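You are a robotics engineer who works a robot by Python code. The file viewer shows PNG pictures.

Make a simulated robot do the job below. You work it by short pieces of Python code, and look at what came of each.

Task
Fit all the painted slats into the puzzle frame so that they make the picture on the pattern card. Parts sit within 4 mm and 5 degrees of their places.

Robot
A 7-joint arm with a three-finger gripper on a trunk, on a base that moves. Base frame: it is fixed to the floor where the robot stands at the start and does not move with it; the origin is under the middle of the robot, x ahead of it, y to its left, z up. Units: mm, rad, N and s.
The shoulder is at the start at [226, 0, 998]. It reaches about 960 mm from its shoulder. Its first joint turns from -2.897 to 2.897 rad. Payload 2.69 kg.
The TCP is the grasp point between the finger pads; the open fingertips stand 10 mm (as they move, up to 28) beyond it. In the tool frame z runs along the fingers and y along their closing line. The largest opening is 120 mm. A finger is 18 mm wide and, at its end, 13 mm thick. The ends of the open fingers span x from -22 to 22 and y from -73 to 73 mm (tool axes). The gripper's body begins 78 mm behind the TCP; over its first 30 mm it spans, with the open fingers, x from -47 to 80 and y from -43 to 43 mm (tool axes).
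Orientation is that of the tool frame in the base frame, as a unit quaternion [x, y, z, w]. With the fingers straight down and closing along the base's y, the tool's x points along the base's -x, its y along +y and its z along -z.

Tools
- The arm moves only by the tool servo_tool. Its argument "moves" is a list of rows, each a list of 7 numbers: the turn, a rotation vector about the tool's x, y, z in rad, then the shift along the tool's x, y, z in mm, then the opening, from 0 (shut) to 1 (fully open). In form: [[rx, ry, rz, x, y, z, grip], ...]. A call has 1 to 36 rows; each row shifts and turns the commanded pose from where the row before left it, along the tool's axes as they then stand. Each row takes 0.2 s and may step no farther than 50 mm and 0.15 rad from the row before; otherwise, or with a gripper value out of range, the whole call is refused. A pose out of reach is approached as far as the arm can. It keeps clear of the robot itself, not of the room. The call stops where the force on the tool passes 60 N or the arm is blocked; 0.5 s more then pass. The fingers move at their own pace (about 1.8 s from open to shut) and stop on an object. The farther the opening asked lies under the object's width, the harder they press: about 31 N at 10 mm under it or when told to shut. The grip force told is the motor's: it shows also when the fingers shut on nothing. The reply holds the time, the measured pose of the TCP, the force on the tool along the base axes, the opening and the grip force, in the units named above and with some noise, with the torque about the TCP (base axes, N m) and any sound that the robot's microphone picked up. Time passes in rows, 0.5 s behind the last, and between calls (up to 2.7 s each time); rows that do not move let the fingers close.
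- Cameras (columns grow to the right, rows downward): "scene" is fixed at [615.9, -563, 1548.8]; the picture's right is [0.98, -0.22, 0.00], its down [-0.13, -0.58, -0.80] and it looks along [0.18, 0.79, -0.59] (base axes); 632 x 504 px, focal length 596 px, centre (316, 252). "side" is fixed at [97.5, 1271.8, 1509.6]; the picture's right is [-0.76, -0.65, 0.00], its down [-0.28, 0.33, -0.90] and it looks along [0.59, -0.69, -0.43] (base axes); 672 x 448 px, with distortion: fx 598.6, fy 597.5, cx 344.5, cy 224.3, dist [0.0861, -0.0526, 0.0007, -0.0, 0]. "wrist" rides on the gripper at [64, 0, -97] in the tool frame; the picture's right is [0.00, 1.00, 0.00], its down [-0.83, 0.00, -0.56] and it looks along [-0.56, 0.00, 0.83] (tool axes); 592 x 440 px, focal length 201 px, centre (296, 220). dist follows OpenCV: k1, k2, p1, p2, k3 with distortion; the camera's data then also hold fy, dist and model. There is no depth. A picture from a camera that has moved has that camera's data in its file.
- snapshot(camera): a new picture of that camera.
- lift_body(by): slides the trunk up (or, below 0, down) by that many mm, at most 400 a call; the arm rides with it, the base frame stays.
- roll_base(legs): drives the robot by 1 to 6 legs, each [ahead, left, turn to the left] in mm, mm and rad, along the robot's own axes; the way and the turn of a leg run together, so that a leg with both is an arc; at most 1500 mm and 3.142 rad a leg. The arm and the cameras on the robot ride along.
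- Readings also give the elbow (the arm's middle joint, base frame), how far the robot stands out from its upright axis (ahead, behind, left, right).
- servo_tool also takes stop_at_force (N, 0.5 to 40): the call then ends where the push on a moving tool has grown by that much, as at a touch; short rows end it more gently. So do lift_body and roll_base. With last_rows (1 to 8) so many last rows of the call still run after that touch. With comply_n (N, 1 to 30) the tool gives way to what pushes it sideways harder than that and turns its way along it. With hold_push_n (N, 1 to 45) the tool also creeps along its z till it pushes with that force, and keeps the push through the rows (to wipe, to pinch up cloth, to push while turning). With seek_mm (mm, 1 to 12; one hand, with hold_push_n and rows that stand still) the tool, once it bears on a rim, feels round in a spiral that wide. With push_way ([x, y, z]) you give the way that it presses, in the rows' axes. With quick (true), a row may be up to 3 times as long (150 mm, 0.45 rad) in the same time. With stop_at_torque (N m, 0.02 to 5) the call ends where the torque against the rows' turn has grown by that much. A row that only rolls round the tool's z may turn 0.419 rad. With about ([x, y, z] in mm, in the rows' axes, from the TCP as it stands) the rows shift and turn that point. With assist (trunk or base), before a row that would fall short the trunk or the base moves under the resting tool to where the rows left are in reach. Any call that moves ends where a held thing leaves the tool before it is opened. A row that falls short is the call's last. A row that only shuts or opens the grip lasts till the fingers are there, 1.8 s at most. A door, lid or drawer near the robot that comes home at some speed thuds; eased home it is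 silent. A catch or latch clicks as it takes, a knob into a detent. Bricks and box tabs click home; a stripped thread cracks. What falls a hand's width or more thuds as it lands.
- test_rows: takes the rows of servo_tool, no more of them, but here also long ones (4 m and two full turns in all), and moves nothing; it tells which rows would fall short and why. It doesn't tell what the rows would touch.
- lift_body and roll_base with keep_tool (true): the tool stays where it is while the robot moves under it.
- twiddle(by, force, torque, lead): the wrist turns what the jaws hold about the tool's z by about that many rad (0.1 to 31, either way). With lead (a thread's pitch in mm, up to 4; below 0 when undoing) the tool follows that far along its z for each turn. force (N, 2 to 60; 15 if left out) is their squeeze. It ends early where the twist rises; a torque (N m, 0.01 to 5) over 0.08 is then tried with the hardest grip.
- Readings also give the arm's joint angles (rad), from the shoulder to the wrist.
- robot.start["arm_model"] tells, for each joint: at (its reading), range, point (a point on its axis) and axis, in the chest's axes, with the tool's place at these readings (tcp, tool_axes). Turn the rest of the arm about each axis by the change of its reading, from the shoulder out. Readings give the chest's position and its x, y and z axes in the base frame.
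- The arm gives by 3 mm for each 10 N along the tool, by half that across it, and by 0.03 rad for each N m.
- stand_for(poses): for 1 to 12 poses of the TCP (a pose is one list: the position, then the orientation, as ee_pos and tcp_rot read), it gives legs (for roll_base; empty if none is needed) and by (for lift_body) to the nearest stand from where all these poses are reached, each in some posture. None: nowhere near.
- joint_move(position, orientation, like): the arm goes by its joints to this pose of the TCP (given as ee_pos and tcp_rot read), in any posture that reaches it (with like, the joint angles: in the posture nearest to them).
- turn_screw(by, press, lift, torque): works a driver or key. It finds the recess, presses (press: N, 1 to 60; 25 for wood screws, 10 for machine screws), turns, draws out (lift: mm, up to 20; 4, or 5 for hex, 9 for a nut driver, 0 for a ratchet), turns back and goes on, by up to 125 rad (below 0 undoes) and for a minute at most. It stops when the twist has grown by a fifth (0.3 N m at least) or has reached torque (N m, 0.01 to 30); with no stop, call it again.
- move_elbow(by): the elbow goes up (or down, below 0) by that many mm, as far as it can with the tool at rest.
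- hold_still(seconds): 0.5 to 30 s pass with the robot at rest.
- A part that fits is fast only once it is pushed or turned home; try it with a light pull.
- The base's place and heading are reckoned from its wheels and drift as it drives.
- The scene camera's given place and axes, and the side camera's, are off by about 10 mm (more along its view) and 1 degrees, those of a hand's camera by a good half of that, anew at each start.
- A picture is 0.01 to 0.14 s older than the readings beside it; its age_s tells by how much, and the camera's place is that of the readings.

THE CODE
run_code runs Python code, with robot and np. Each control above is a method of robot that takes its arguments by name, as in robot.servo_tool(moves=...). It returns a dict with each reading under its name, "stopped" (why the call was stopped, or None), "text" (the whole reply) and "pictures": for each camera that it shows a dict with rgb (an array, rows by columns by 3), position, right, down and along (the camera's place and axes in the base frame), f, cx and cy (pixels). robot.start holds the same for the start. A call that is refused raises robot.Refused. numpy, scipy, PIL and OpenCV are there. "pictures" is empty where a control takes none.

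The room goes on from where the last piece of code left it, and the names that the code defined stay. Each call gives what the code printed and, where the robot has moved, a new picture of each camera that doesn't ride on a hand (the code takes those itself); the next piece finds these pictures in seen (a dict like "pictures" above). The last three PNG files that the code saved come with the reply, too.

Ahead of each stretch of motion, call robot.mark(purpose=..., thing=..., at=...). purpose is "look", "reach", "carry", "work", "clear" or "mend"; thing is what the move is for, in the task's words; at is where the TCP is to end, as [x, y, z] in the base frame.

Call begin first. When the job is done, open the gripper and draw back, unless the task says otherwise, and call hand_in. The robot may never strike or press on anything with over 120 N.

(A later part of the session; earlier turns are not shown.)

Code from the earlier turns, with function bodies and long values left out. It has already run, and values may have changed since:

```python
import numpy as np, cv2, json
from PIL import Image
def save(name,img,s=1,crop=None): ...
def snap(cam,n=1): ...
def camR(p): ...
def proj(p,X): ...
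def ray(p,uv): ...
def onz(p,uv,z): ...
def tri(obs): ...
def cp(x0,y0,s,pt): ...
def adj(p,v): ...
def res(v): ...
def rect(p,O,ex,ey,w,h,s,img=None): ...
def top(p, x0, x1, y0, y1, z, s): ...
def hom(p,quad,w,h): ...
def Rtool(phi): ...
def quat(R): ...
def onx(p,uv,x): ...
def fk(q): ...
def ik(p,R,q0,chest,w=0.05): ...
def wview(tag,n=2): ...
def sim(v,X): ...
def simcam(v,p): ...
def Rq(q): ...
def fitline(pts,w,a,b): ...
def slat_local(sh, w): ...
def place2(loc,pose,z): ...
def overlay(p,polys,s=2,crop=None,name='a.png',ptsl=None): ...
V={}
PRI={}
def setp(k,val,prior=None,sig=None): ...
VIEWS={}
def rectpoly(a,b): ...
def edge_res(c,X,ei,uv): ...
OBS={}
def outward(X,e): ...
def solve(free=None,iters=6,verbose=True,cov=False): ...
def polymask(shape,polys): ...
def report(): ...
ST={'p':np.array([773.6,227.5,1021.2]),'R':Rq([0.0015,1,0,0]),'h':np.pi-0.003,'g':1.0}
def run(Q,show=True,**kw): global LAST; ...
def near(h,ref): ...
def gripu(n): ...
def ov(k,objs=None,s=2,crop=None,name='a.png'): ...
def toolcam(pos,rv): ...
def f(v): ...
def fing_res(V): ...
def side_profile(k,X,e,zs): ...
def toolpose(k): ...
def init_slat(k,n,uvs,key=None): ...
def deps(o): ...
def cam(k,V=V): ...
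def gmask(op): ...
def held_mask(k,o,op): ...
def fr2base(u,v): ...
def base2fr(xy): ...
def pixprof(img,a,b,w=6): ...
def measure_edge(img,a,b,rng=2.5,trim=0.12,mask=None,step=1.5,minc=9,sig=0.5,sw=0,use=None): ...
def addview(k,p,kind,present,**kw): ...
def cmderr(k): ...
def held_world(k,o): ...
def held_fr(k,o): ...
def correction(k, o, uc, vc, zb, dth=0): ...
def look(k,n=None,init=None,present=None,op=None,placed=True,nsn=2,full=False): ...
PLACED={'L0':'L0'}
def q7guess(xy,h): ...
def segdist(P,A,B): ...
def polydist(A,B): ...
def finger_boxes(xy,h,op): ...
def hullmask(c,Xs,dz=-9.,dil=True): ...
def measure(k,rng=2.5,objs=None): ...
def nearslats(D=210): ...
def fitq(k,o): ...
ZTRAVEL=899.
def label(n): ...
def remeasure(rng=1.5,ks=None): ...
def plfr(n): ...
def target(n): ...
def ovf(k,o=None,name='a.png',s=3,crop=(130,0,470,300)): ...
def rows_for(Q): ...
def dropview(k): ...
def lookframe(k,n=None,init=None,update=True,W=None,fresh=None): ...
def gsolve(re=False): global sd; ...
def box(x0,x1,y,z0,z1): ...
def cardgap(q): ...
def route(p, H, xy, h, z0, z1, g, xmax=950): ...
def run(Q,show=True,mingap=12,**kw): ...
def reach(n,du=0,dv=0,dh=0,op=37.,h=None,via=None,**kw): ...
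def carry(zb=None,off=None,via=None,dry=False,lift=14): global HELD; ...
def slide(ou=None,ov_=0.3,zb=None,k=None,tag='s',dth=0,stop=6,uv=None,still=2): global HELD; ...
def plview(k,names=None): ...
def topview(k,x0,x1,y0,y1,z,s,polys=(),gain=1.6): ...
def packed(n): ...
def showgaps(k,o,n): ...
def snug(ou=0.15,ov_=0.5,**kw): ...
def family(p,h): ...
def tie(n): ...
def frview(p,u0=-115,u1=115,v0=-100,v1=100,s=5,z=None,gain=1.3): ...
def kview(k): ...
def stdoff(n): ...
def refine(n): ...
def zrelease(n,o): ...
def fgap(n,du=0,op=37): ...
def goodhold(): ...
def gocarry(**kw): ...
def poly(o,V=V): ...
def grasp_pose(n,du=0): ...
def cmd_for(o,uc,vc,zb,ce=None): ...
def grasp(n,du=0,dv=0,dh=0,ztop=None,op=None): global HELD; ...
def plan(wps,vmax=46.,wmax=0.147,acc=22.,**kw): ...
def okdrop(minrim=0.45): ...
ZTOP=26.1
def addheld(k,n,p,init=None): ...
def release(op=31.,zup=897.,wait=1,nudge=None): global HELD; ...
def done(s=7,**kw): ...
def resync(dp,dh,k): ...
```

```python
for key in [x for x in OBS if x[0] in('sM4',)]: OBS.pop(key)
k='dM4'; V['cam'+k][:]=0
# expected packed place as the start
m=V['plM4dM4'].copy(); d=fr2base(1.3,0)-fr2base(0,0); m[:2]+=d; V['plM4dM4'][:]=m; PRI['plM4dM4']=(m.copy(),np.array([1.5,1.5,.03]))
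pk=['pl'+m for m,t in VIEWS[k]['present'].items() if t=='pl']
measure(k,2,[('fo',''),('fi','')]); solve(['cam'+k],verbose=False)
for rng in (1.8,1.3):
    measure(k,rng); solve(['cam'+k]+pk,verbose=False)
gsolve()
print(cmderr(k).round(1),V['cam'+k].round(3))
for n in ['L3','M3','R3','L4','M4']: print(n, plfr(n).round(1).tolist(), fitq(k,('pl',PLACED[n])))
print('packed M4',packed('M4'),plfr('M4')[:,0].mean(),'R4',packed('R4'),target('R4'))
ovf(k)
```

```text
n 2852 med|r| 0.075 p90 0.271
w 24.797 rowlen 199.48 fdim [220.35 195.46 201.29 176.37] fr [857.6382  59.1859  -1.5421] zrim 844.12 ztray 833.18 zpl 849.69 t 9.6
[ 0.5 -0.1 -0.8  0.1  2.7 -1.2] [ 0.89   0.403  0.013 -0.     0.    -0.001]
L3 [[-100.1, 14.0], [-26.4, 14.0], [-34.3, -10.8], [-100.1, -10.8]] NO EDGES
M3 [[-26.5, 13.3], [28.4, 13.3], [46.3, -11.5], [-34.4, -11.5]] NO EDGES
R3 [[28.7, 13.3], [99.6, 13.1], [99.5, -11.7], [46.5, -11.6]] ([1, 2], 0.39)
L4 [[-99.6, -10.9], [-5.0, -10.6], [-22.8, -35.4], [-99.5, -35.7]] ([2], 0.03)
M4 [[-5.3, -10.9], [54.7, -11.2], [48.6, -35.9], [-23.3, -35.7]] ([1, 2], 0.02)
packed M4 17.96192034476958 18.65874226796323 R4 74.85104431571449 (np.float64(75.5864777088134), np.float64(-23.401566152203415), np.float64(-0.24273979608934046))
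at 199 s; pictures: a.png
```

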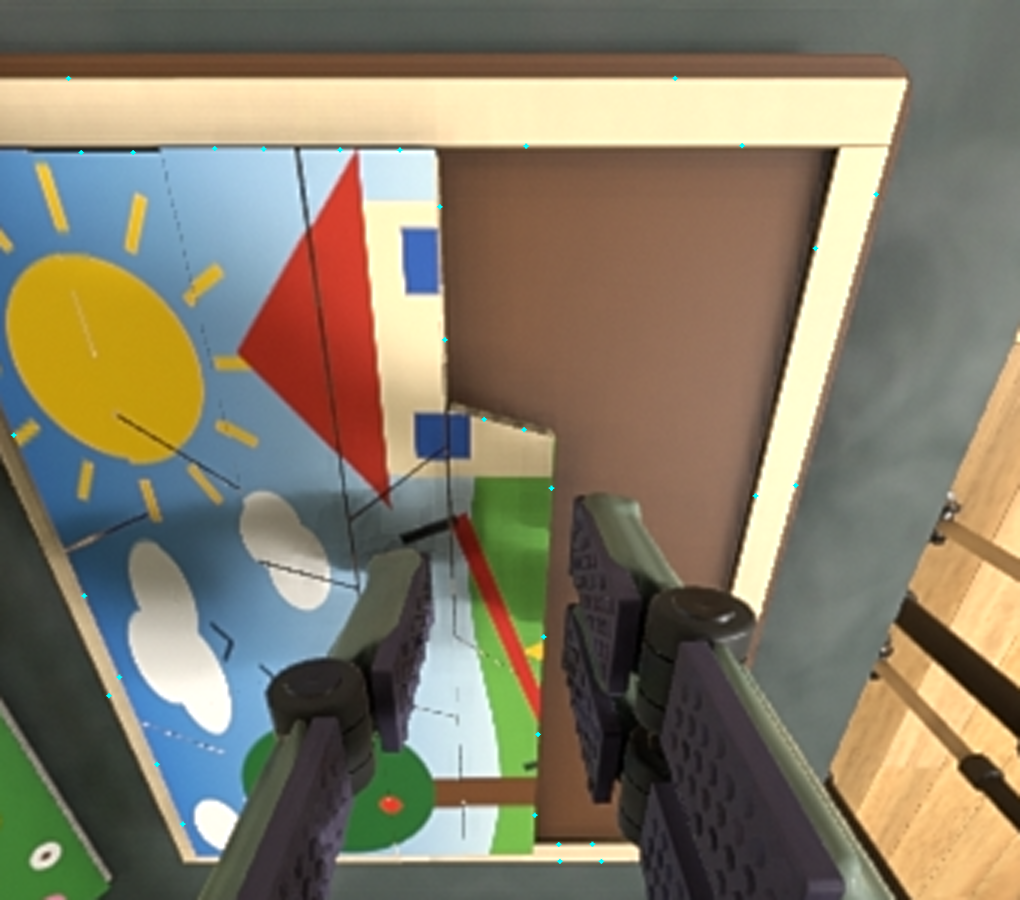

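```python
def lookframe(k,n=None,init=None,update=True,W=None,fresh=None):
    pres=plview(k); pres.update({m:'tr' for m in nearslats(260)})
    if fresh: PRI['pl'+fresh+k]=(V['pl'+fresh+k].copy(),np.array([1.5,1.5,.03]))
    W=W or wview(k,2); op=LAST['opening']; o=None
    if n: o=addheld(k,n,W,init); mask=held_mask(k,o,op)
    else: mask=gmask(op)
    addview(k,W,'wrist',pres,mask=mask); pk=['pl'+m for m,t in pres.items() if t=='pl']
    ut=base2fr(ST['p'])[0]; sk={}
    for m,t in pres.items():
        if t!='pl': continue
        s=[]; nm=m[:2]; r_=int(nm[1])
        if nm[0]=='L' and ut>-50: s+=[3]
        if nm[0]!='L': s+=[3]
        if r_>0: s+=[0]
        if nm[0]!='R' and {'L':'M','M':'R'}[nm[0]]+nm[1] in PLACED: s+=[1]
        sk[('pl',m)]=s
    VIEWS[k]['skip']=sk
    best=None
    for first in (2.5,4):
        V['cam'+k][:]=0
        for x in [x for x in OBS if x[0]==k]: OBS.pop(x)
        measure(k,first,[('fo','')]+([('fi','')] if first<3 else [])); solve(['cam'+k],verbose=False)
        measure(k,2,[('fo',''),('fi','')]); solve(['cam'+k],verbose=False)
        measure(k,1.3,[('fo',''),('fi','')]); solve(['cam'+k],verbose=False)
        sc=0
        for x in [('fo',''),('fi','')]:
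            if (k,x) in OBS:
                E,U,Wt=OBS[(k,x)]; sc+=np.exp(-(edge_res(cam(k),poly(x),E,U)/0.5)**2).sum()
        sc-=0.25*np.sum((V['cam'+k][:3]/0.7)**2)
        if best is None or sc>best[0]: best=(sc,V['cam'+k].copy(),first)
    V['cam'+k][:]=best[1]
    for rng in(1.8,1.3):
        measure(k,rng)
        if fresh and rng>1.5: measure(k,3,[('pl',fresh+k)])
        solve(['cam'+k]+pk,verbose=False)
    if np.abs(cmderr(k)[:2]).max()>2: print('WARNING cmderr',cmderr(k).round(1))
    if update:
        for m in PLACED: PLACED[m]=m+k
    return o
grasp('R4',du=-1); gocarry()
```

```text
t 201.4 rows 6 pos [925.1, 606.0, 861.3] err [-0.1 -0.4  1. ] rot [-0.002  0.     0.002] F [-0.5, -0.8, 0.0] open 24.4 12.1 q [-1.25  1.78  1.31  1.78  1.31  1.78  2.77] elb [ 613.  771. 1014.]  
held [-1.1900e-01 -5.7700e-01  2.7402e+01  1.0000e-03 -1.0000e-03  1.9000e-02] ([0, 1, 2, 3], 0.29) cmderr [-0.6  0.1 -0.8  1.   0.2  1.7] ztop by tray 26.37
n 2874 med|r| 0.076 p90 0.272
w 24.795 rowlen 199.47 fdim [220.35 195.46 201.29 176.37] fr [857.6393  59.1858  -1.5421] zrim 844.12 ztray 833.18 zpl 849.68 t 9.8
fused [ 1.1800e-01 -5.7000e-01  2.6874e+01  1.0000e-03  1.0000e-03  1.8000e-02]
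t 205.7 rows 20 pos [835.0, -19.2, 881.6] err [ 2.8 -0.  -0.7] rot [-0.003  0.006 -0.001] F [0.3, 0.3, -0.6] open 24.4 12.5 q [0.24 1.97 1.59 1.26 1.18 1.67 0.  ] elb [ 785.  334. 1070.]  
held corners [[57.16, -13.38, 5.45], [102.0, -13.52, 5.65], [101.91, -38.32, 5.76], [51.1, -38.16, 5.53]]
off target du 2.40 dv -2.45 zb 5.60 yaw -0.0031 tips over floor 11.17 right rim gap -1.35 bottom gap 49.87 cmderr [ 1.4 -0.2 -0.2 -3.2  5.5 -3. ] hd [ 1.1600e-01 -5.5400e-01  2.6874e+01  1.0000e-03  1.0000e-03  1.8000e-02] ([0, 1, 2, 3], 0.82)
packed du 3.20
at 206 s; pictures: scene, side, c.png, a.png
```

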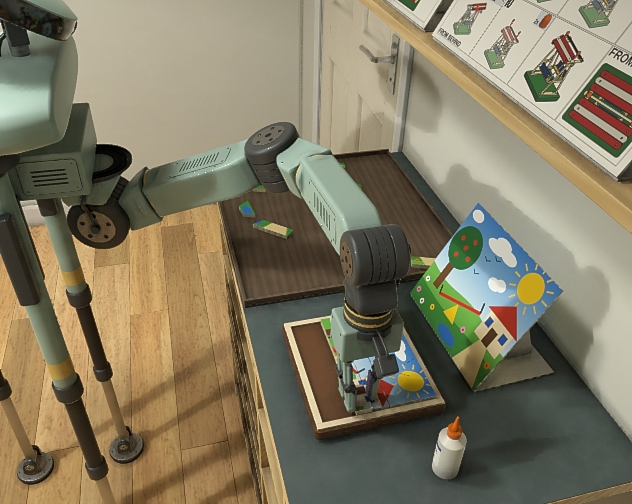

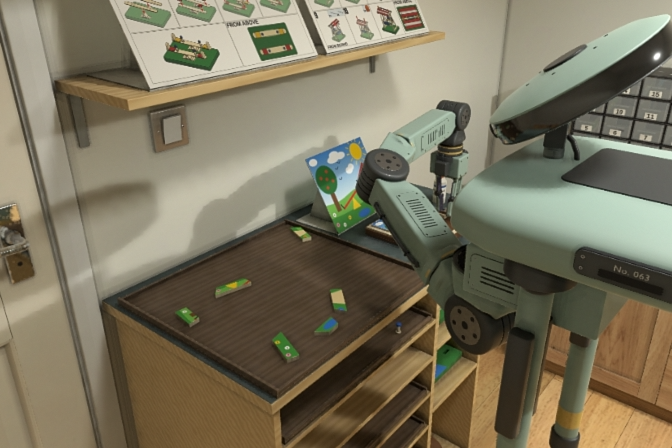

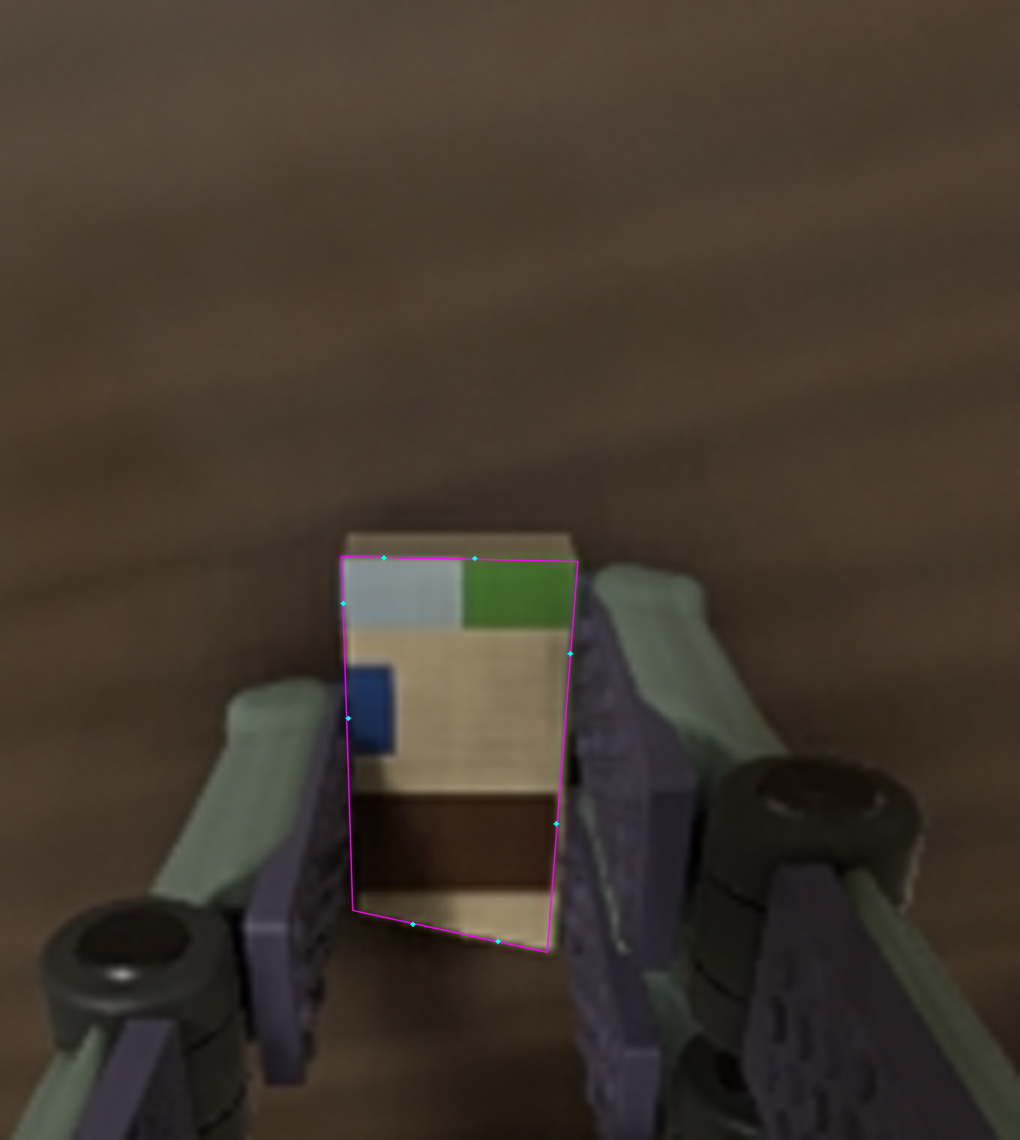

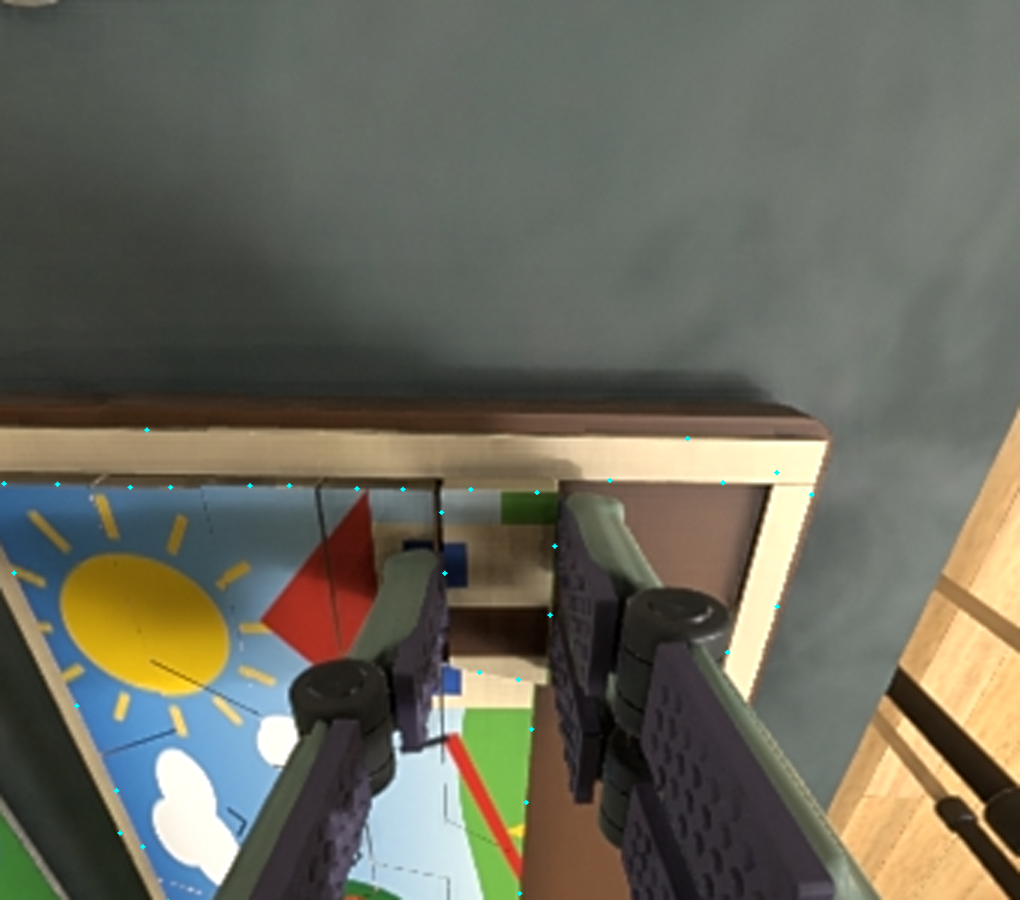

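```python
snug(ou=-0.55,ov_=0.6)
```

```text
move [ 2.975  2.738 -0.796  0.003]
t 206.7 rows 4 pos [837.4, -17.5, 881.9] err [ 2.2 -1.1  0.4] rot [-0.004  0.004  0.005] F [0.6, 0.2, 0.1] open 24.4 12.2 q [0.23 1.97 1.59 1.26 1.18 1.67 0.  ] elb [ 788.  338. 1067.]  
meanF [0.09, 0.13, -0.39] torque [0.01, -0.01, 0.0]
held corners [[55.09, -10.94, 4.97], [99.94, -10.7, 5.23], [100.06, -35.5, 5.37], [49.24, -35.76, 5.08]]
off target du 0.46 dv 0.17 zb 5.16 yaw 0.0052 tips over floor 10.74 right rim gap 0.59 bottom gap 52.42 cmderr [ 1.1 -0.9  0.2 -4.8  6.6  2.2] hd [ 1.1600e-01 -5.5200e-01  2.6874e+01  1.0000e-03  1.0000e-03  1.8000e-02] ([0, 1, 2, 3], 0.84)
packed du 1.24
at 207 s; pictures: scene, side, a.png
```

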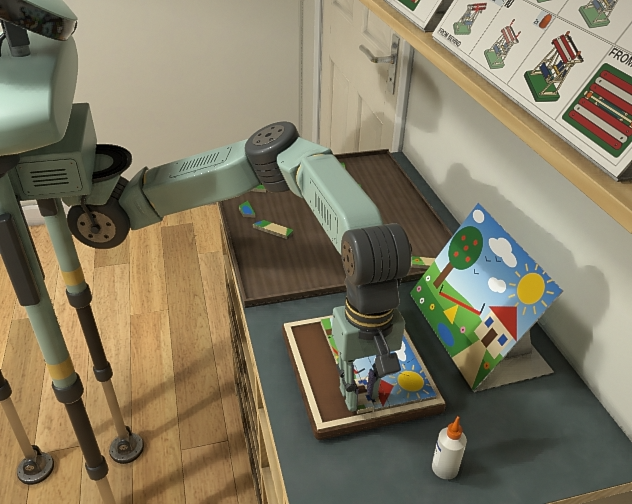

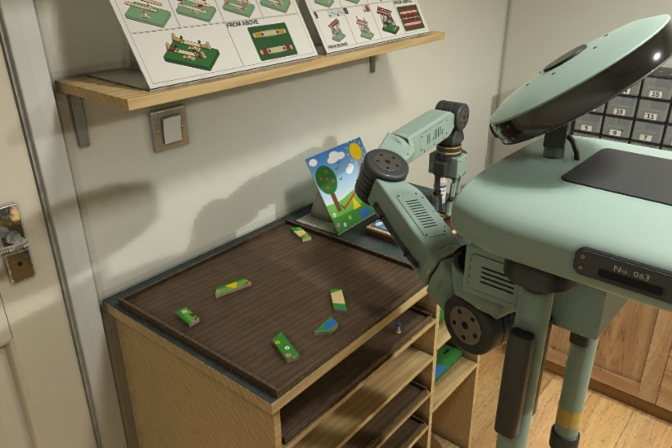

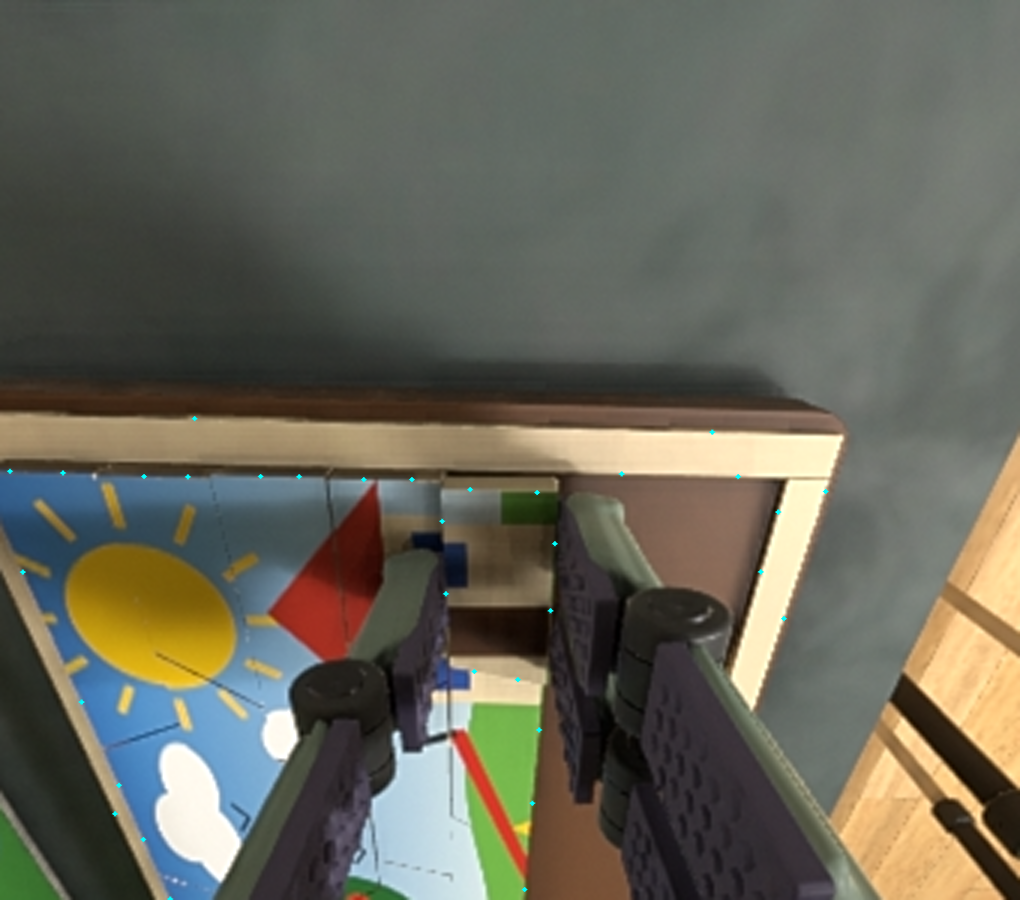

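```python
if okdrop(): done()
xy,h=grasp_pose('L5'); print(xy,np.degrees(h), fgap('L5'), V['shL5'])
reach('L5',h=np.radians(172),dh=0.14,dry=True)
```

```text
t 208.1 rows 4 pos [836.8, -16.1, 897.5] err [1.6 0.3 0.5] rot [-0.006  0.006  0.005] F [-0.3, 0.3, 0.7] open 31.2 0.1 q [0.24 1.99 1.58 1.24 1.17 1.69 0.01] elb [ 785.  338. 1075.]  
placed [[55.27, -10.1], [100.11, -10.49], [99.89, -35.28], [49.08, -34.84]] ([1, 2], 0.25) half [100.64  88.18]
n 2990 med|r| 0.075 p90 0.272
w 24.795 rowlen 199.47 fdim [220.34 195.46 201.29 176.37] fr [857.6421  59.1975  -1.5421] zrim 844.12 ztray 833.18 zpl 849.67 t 12.4
[988.17912029 702.1022416 ] 172.44009091322812 (np.float64(51.6), 'M5') [-26.91711906  23.91846533  29.91274417 -26.91407364]
every row is in reach
[[ 8.3699e+02 -7.8800e+00  8.9805e+02  4.7400e+00  2.7000e-01]
 [ 8.4203e+02  1.5800e+01  9.0107e+02  4.6900e+00  3.0000e-01]
 [ 8.5032e+02  5.4740e+01  9.0199e+02  4.6000e+00  3.1000e-01]
 [ 8.5979e+02  9.9180e+01  9.0194e+02  4.5000e+00  3.1000e-01]
 [ 8.6925e+02  1.4362e+02  9.0181e+02  4.4000e+00  3.1000e-01]
 [ 8.7871e+02  1.8806e+02  9.0161e+02  4.3000e+00  3.1000e-01]
 [ 8.8818e+02  2.3251e+02  9.0132e+02  4.2000e+00  3.1000e-01]
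 [ 8.9764e+02  2.7695e+02  9.0093e+02  4.1000e+00  3.1000e-01]
 [ 9.0711e+02  3.2139e+02  9.0043e+02  4.0000e+00  3.1000e-01]
 [ 9.1657e+02  3.6583e+02  8.9981e+02  3.9000e+00  3.1000e-01]
 [ 9.2603e+02  4.1026e+02  8.9906e+02  3.8000e+00  3.1000e-01]
 [ 9.3549e+02  4.5470e+02  8.9816e+02  3.7000e+00  3.1000e-01]
 [ 9.4496e+02  4.9913e+02  8.9710e+02  3.6100e+00  3.1000e-01]
 [ 9.5442e+02  5.4355e+02  8.9587e+02  3.5100e+00  3.1000e-01]
 [ 9.6388e+02  5.8797e+02  8.9445e+02  3.4100e+00  3.1000e-01]
 [ 9.7333e+02  6.3239e+02  8.9283e+02  3.3100e+00  3.1000e-01]
 [ 9.8157e+02  6.7107e+02  8.8902e+02  3.2200e+00  3.1000e-01]
 [ 9.8642e+02  6.9386e+02  8.8179e+02  3.1700e+00  3.1000e-01]
 [ 9.8818e+02  7.0210e+02  8.7928e+02  3.1500e+00  3.1000e-01]]
at 208 s; pictures: scene, side, b.png
```

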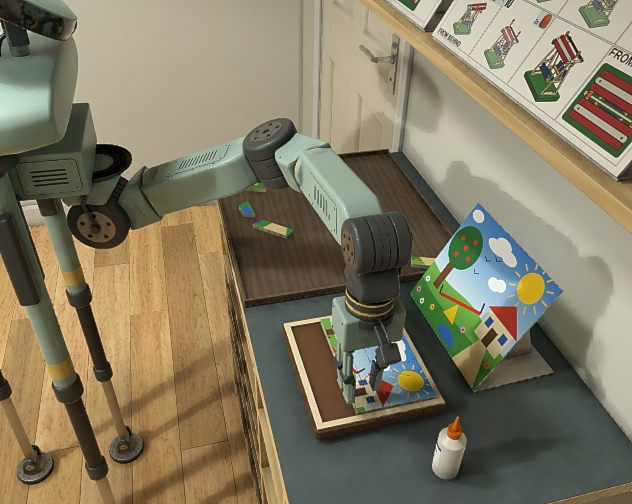

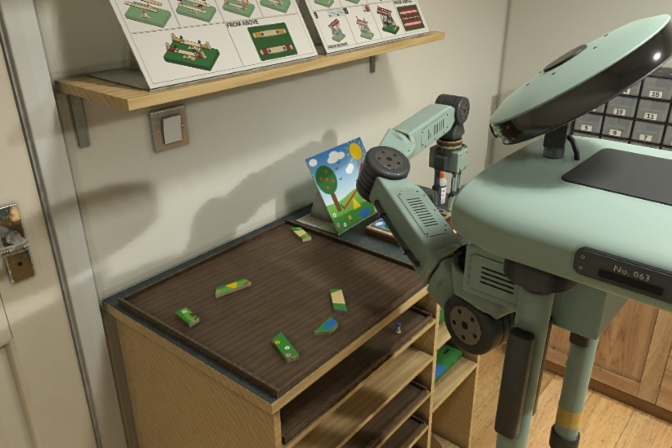

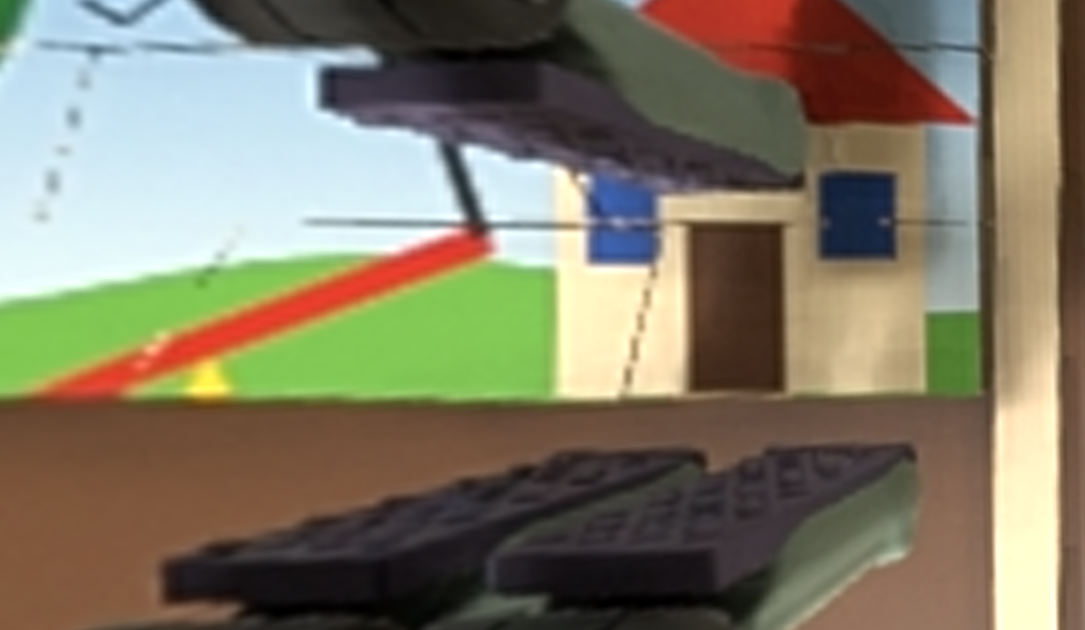

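```python
print([j['range'] for j in robot.start['arm_model']['joints']] if isinstance(robot.start['arm_model'],dict) and 'joints' in robot.start['arm_model'] else robot.start['arm_model'])
xy,h0=grasp_pose('L5'); h0=near(h0,np.radians(172))
for dh in (0,0.03,0.06,0.1):
    via=route(ST['p'],ST['h'],xy,h0+dh,ZTRAVEL+3,ZTRAVEL-7,37/120); zg=V['ztray'][0]+ZTOP
    Q=list(plan(via+[(*xy,zg+20,h0+dh,37/120)],acc=16))+[(*xy,zg,h0+dh,37/120)]
    print(dh,robot.test_rows(moves=rows_for(np.array(Q)))['text'])
```

```text
{'at': [-0.40771, 1.98688, 0.96726, 1.81549, 0.96796, 1.98828, 1.47149], 'range': [[-2.86234, 2.86234], [-1.15192, 2.16421], [-2.56563, 2.56563], [0.03491, 2.56563], [-2.86234, 2.86234], [-2.00713, 2.00713], [-3.00197, 3.00197]], 'point': [[100.0, 0.0, 100.0], [100.0, 0.0, 0.0], [190.7, 39.2, 43.6], [406.4, 100.7, 163.8], [425.6, 1.1, 228.8], [403.3, -221.5, 328.1], [403.3, -221.6, 258.1]], 'axis': [[0.0, 0.0, -1.0], [0.3965, -0.918, 0.0], [0.8397, 0.3627, 0.4042], [0.5305, -0.3891, -0.7531], [-0.0911, -0.9094, 0.4057], [0.995, -0.0998, -0.0004], [-0.0004, -0.0003, -1.0]], 'slides': [False, False, False, False, False, False, False], 'tcp': [403.2, -221.6, 92.8], 'tool_axes': [[-1.0, 0.0008, 0.0004], [0.0008, 1.0, -0.0003], [-0.0004, -0.0003, -1.0]]}
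0 every row is in reach
0.03 every row is in reach
0.06 every row is in reach
0.1 every row is in reach
at 208 s; pictures: scene, side
```

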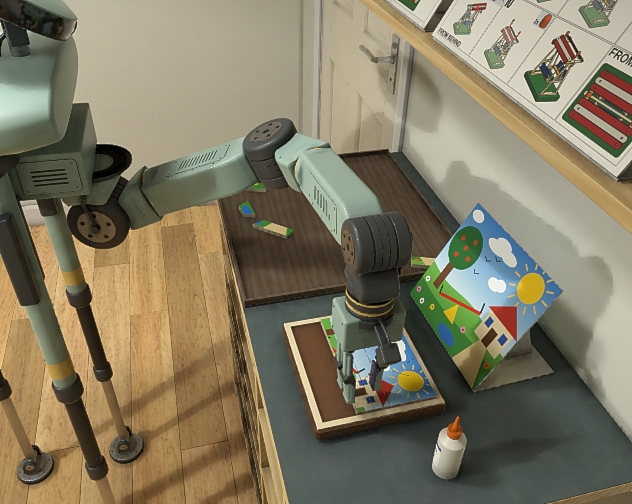

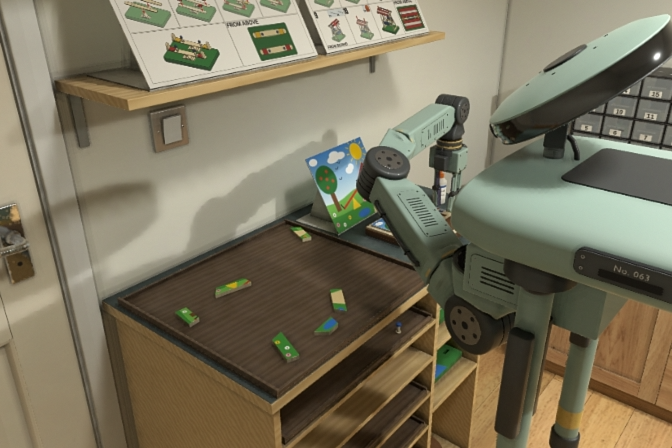

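```python
reach('L5',h=np.radians(172),dh=0.03); refine('L5')
```

```text
t 212.5 rows 19 pos [986.0, 701.7, 879.9] err [-2.2 -0.4  0.6] rot [-0.006  0.004  0.008] F [-0.9, -0.4, -0.2] open 37.1 0.0 q [-1.16  1.82  1.37  1.36  1.36  1.81  2.99] elb [ 642.  755. 1022.]  
fit ([0, 1, 2, 3], 0.19) cmderr [-2.7  0.6  0.8 -3.6  3.6  5.9] camd [-0.2  1.3  0.4]
n 2980 med|r| 0.075 p90 0.27
w 24.792 rowlen 199.45 fdim [220.34 195.46 201.29 176.37] fr [857.6426  59.2019  -1.5421] zrim 844.10 ztray 833.17 zpl 849.66 t 11.9
L5 [-26.91  23.9   29.9  -26.9 ] ([0, 1, 2, 3], 0.19) [-2.7  0.5  0.8 -3.6  3.6  5.9]
at 212 s; pictures: scene, side, a.png
```

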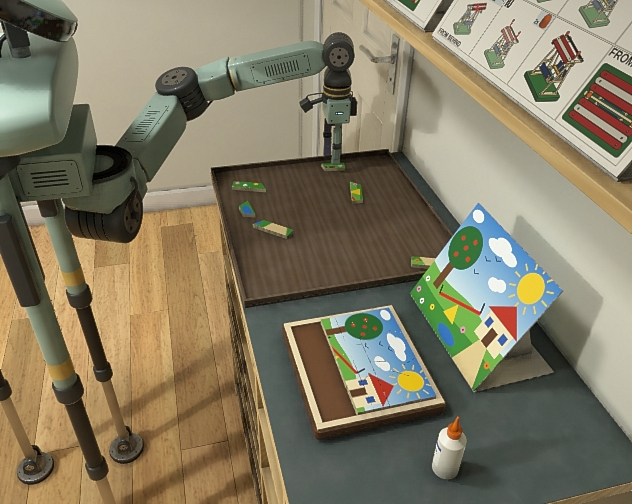

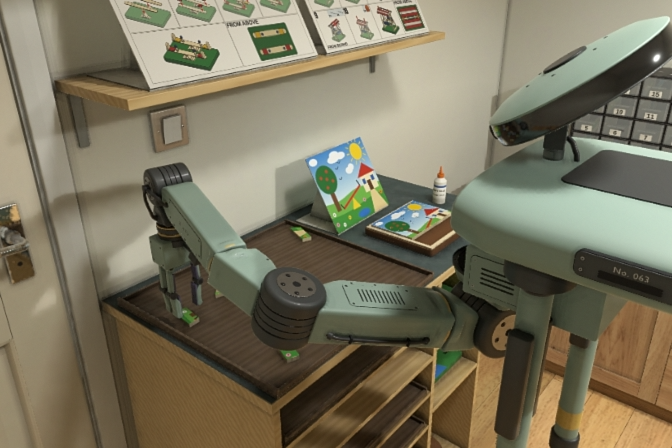

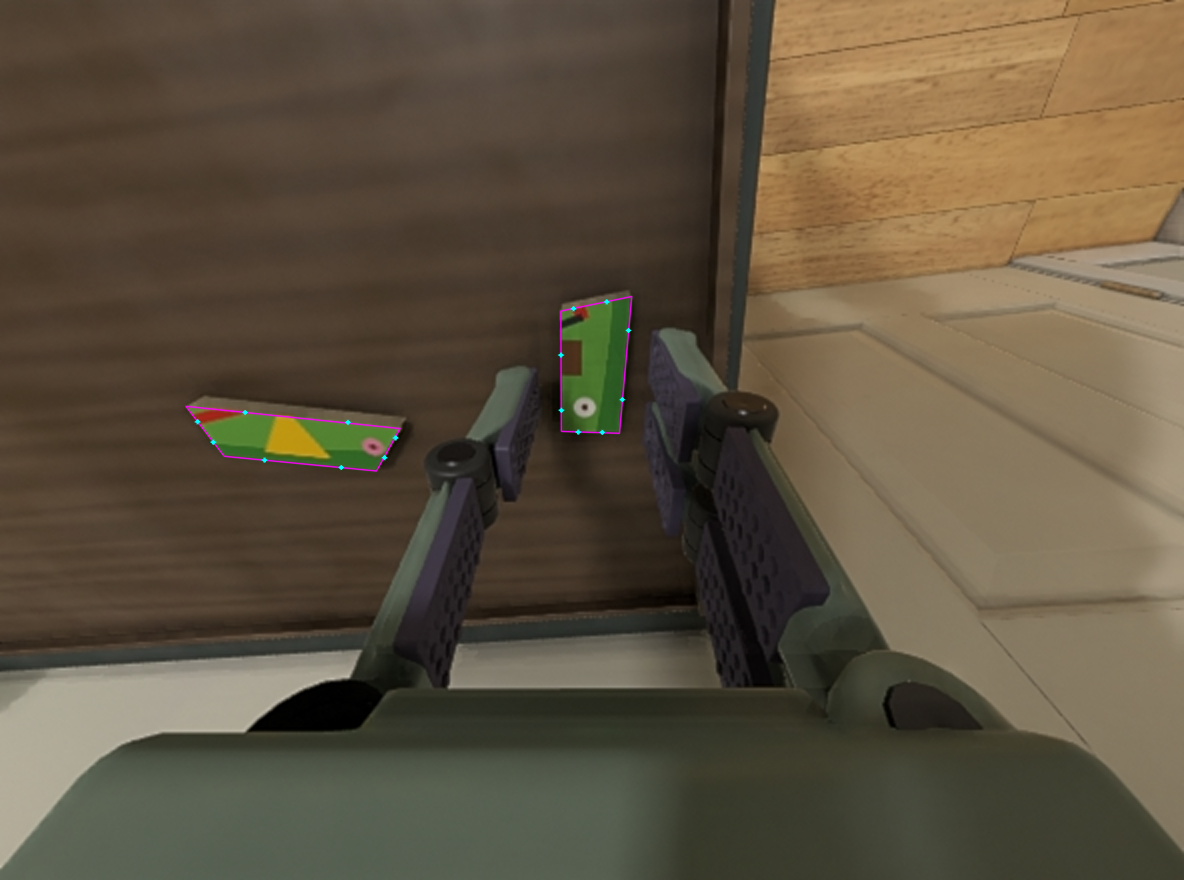

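```python
xy,h=grasp_pose('L5'); print(xy, np.round(finger_boxes(xy,h+0.03,37),1))
c=cam('rL5')
def bp(c,uv,z):
    d=c['along']+c['right']*(uv[0]-c['cx'])/c['f']+c['down']*(uv[1]-c['cy'])/c['f']; return c['position']+d*(z-c['position'][2])/d[2]
for uv in [(719,20),(714,300),(731,20),(724,300),(754,20),(738,300)]:
    print(uv,[bp(c,(uv[0]/2,uv[1]/2),z).round(1) for z in (824.2,836)])
```

```text
[988.18901561 702.03322572] [[[ 995.3  682.7]
  [ 977.4  684.5]
  [ 975.9  670.6]
  [ 993.9  668.8]]

 [[1011.9  718.2]
  [ 968.2  722.7]
  [ 969.6  736.6]
  [1013.4  732.1]]]
(719, 20) [array([890.5, 745.4, 824.2]), array([892.9, 742.6, 836. ])]
(714, 300) [array([965.1, 749.5, 824.2]), array([961.8, 746.4, 836. ])]
(731, 20) [array([890.8, 748.7, 824.2]), array([893.2, 745.6, 836. ])]
(724, 300) [array([965.5, 753.2, 824.2]), array([962.1, 749.8, 836. ])]
(754, 20) [array([891.4, 754.9, 824.2]), array([893.7, 751.3, 836. ])]
(738, 300) [array([965.9, 758.4, 824.2]), array([962.5, 754.6, 836. ])]
at 212 s; pictures: none, as the robot has not moved
```

```python
grasp('L5',dh=0.03); gocarry()
```

```text
t 214.4 rows 6 pos [990.9, 701.0, 859.1] err [ 0.  -0.5 -0.1] rot [-0.002  0.004  0.003] F [0.2, -1.1, 0.1] open 25.2 11.8 q [-1.16  1.79  1.4   1.37  1.38  1.78  2.99] elb [ 644.  756. 1014.]  
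held [ 2.3550e+00 -1.3300e-01  2.5933e+01 -0.0000e+00 -1.0000e-03 -7.0000e-03] ([0, 1, 2, 3], 0.07) cmderr [-0.8 -0.5 -0.6 -2.6  3.7  1.9] ztop by tray 25.43
n 2996 med|r| 0.075 p90 0.269
w 24.790 rowlen 199.44 fdim [220.34 195.46 201.29 176.37] fr [857.6424  59.2042  -1.5421] zrim 844.10 ztray 833.17 zpl 849.66 t 9.5
fused [ 2.4220e+00 -1.3100e-01  2.5773e+01 -0.0000e+00  0.0000e+00 -7.0000e-03]
t 218.7 rows 20 pos [805.2, 130.0, 881.2] err [ 1.3 -1.5 -0.3] rot [ 0.004  0.004 -0.002] F [-0.3, 0.8, 0.4] open 25.2 12.5 q [-0.22  1.93  1.35  1.81  1.16  1.69 -0.11] elb [ 805.  489. 1064.]  
held corners [[-97.75, -39.22, 6.36], [-46.94, -39.37, 6.16], [-41.03, -64.18, 6.25], [-97.82, -64.0, 6.48]]
off target du 2.85 dv -3.53 zb 6.31 yaw -0.0031 tips over floor 10.80 right rim gap 141.67 bottom gap 24.01 cmderr [ 0.  -0.6  0.1  4.1  4.6 -3.2] hd [ 2.4270e+00 -1.3400e-01  2.5776e+01 -0.0000e+00  0.0000e+00 -7.0000e-03] ([0, 1, 2, 3], 0.29)
packed du 2.86
at 219 s; pictures: scene, side, c.png, a.png
```

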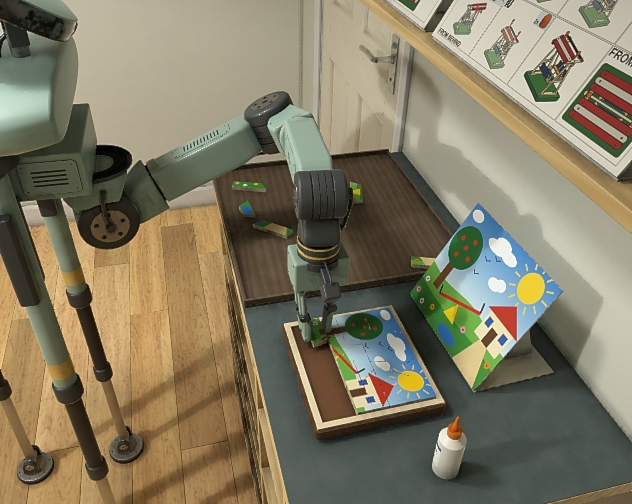

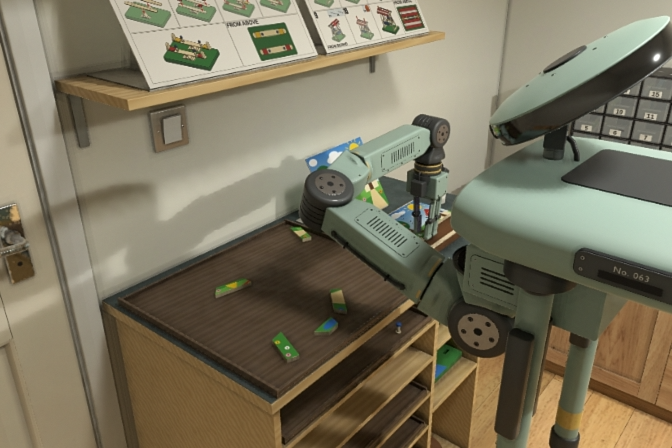

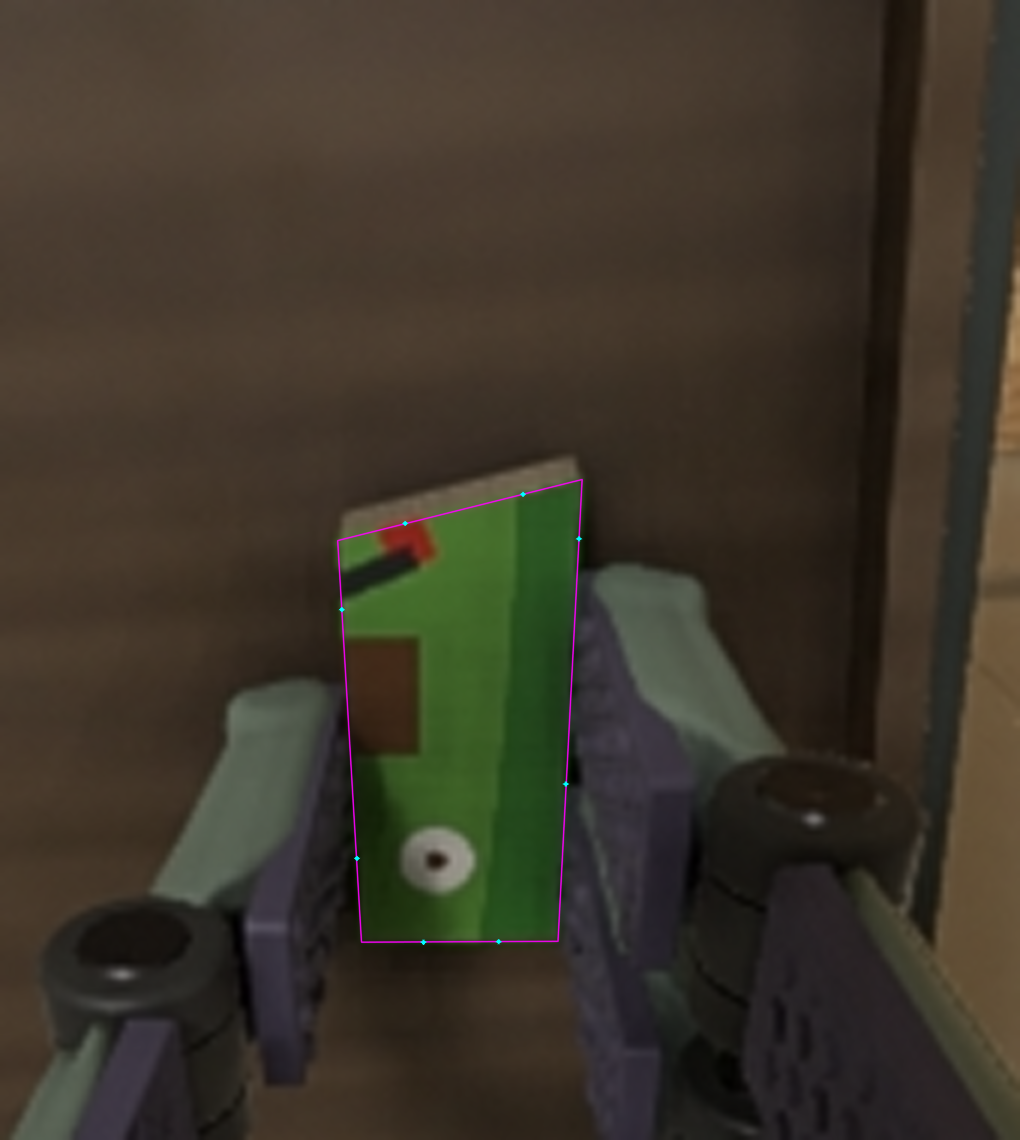

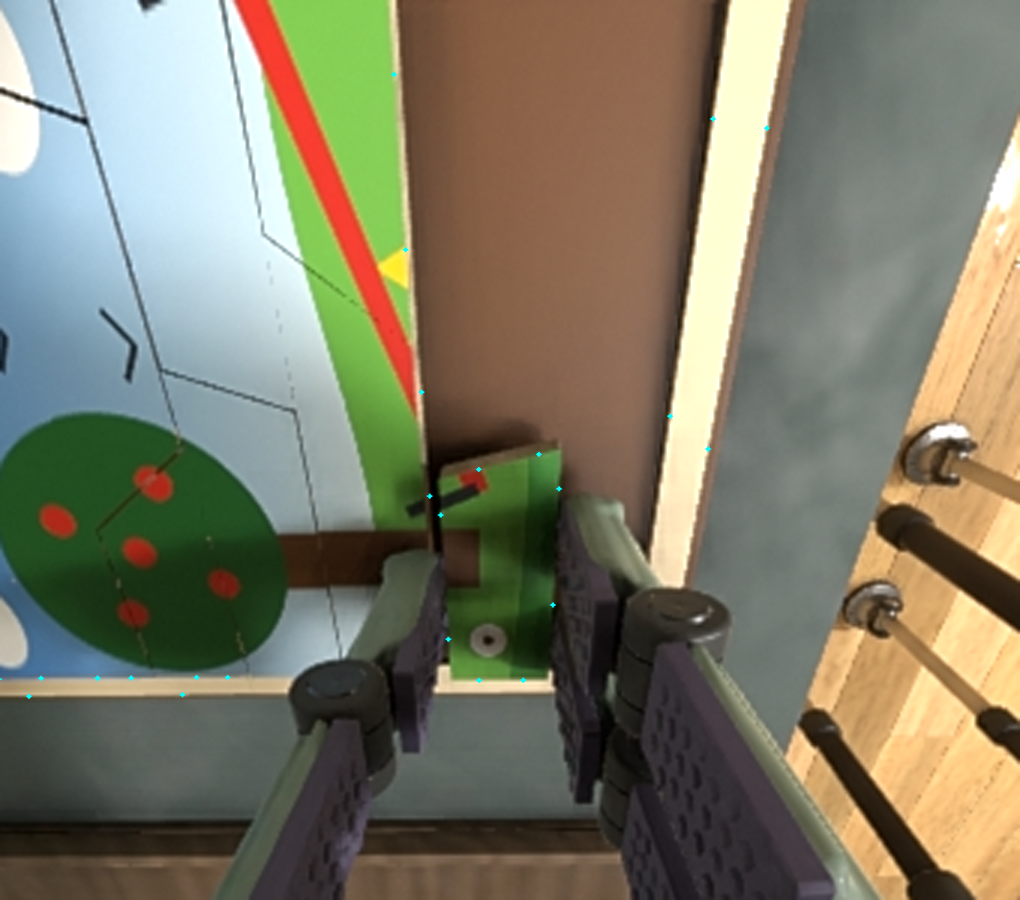

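```python
snug(ou=-0.7,ov_=0.7)
if okdrop(): done()
```

```text
move [ 4.164e+00  2.276e+00 -1.137e+00  3.000e-03]
t 219.7 rows 4 pos [809.2, 132.8, 881.0] err [ 1.2 -0.9  0.6] rot [0.004 0.004 0.006] F [0.4, -1.0, -0.5] open 25.2 12.5 q [-0.22  1.93  1.35  1.81  1.17  1.69 -0.11] elb [ 805.  488. 1059.]  
meanF [-0.07, 0.11, 0.14] torque [0.0, 0.02, 0.01]
WARNING cmderr [ 1.1 -2.2  3.   4.   3.8  2.6]
held corners [[-98.38, -34.17, 8.1], [-47.57, -33.88, 7.89], [-41.44, -58.64, 7.96], [-98.23, -58.96, 8.19]]
off target du 2.33 dv 1.74 zb 8.03 yaw 0.0057 tips over floor 12.52 right rim gap 142.09 bottom gap 29.22 cmderr [ 1.1 -2.2  3.   4.   3.8  2.6] hd [ 2.4270e+00 -1.3000e-01  2.5775e+01 -0.0000e+00  0.0000e+00 -7.0000e-03] ([0, 1, 2, 3], 0.36)
packed du 2.34
NOT RELEASED
at 220 s; pictures: scene, side, a.png
```

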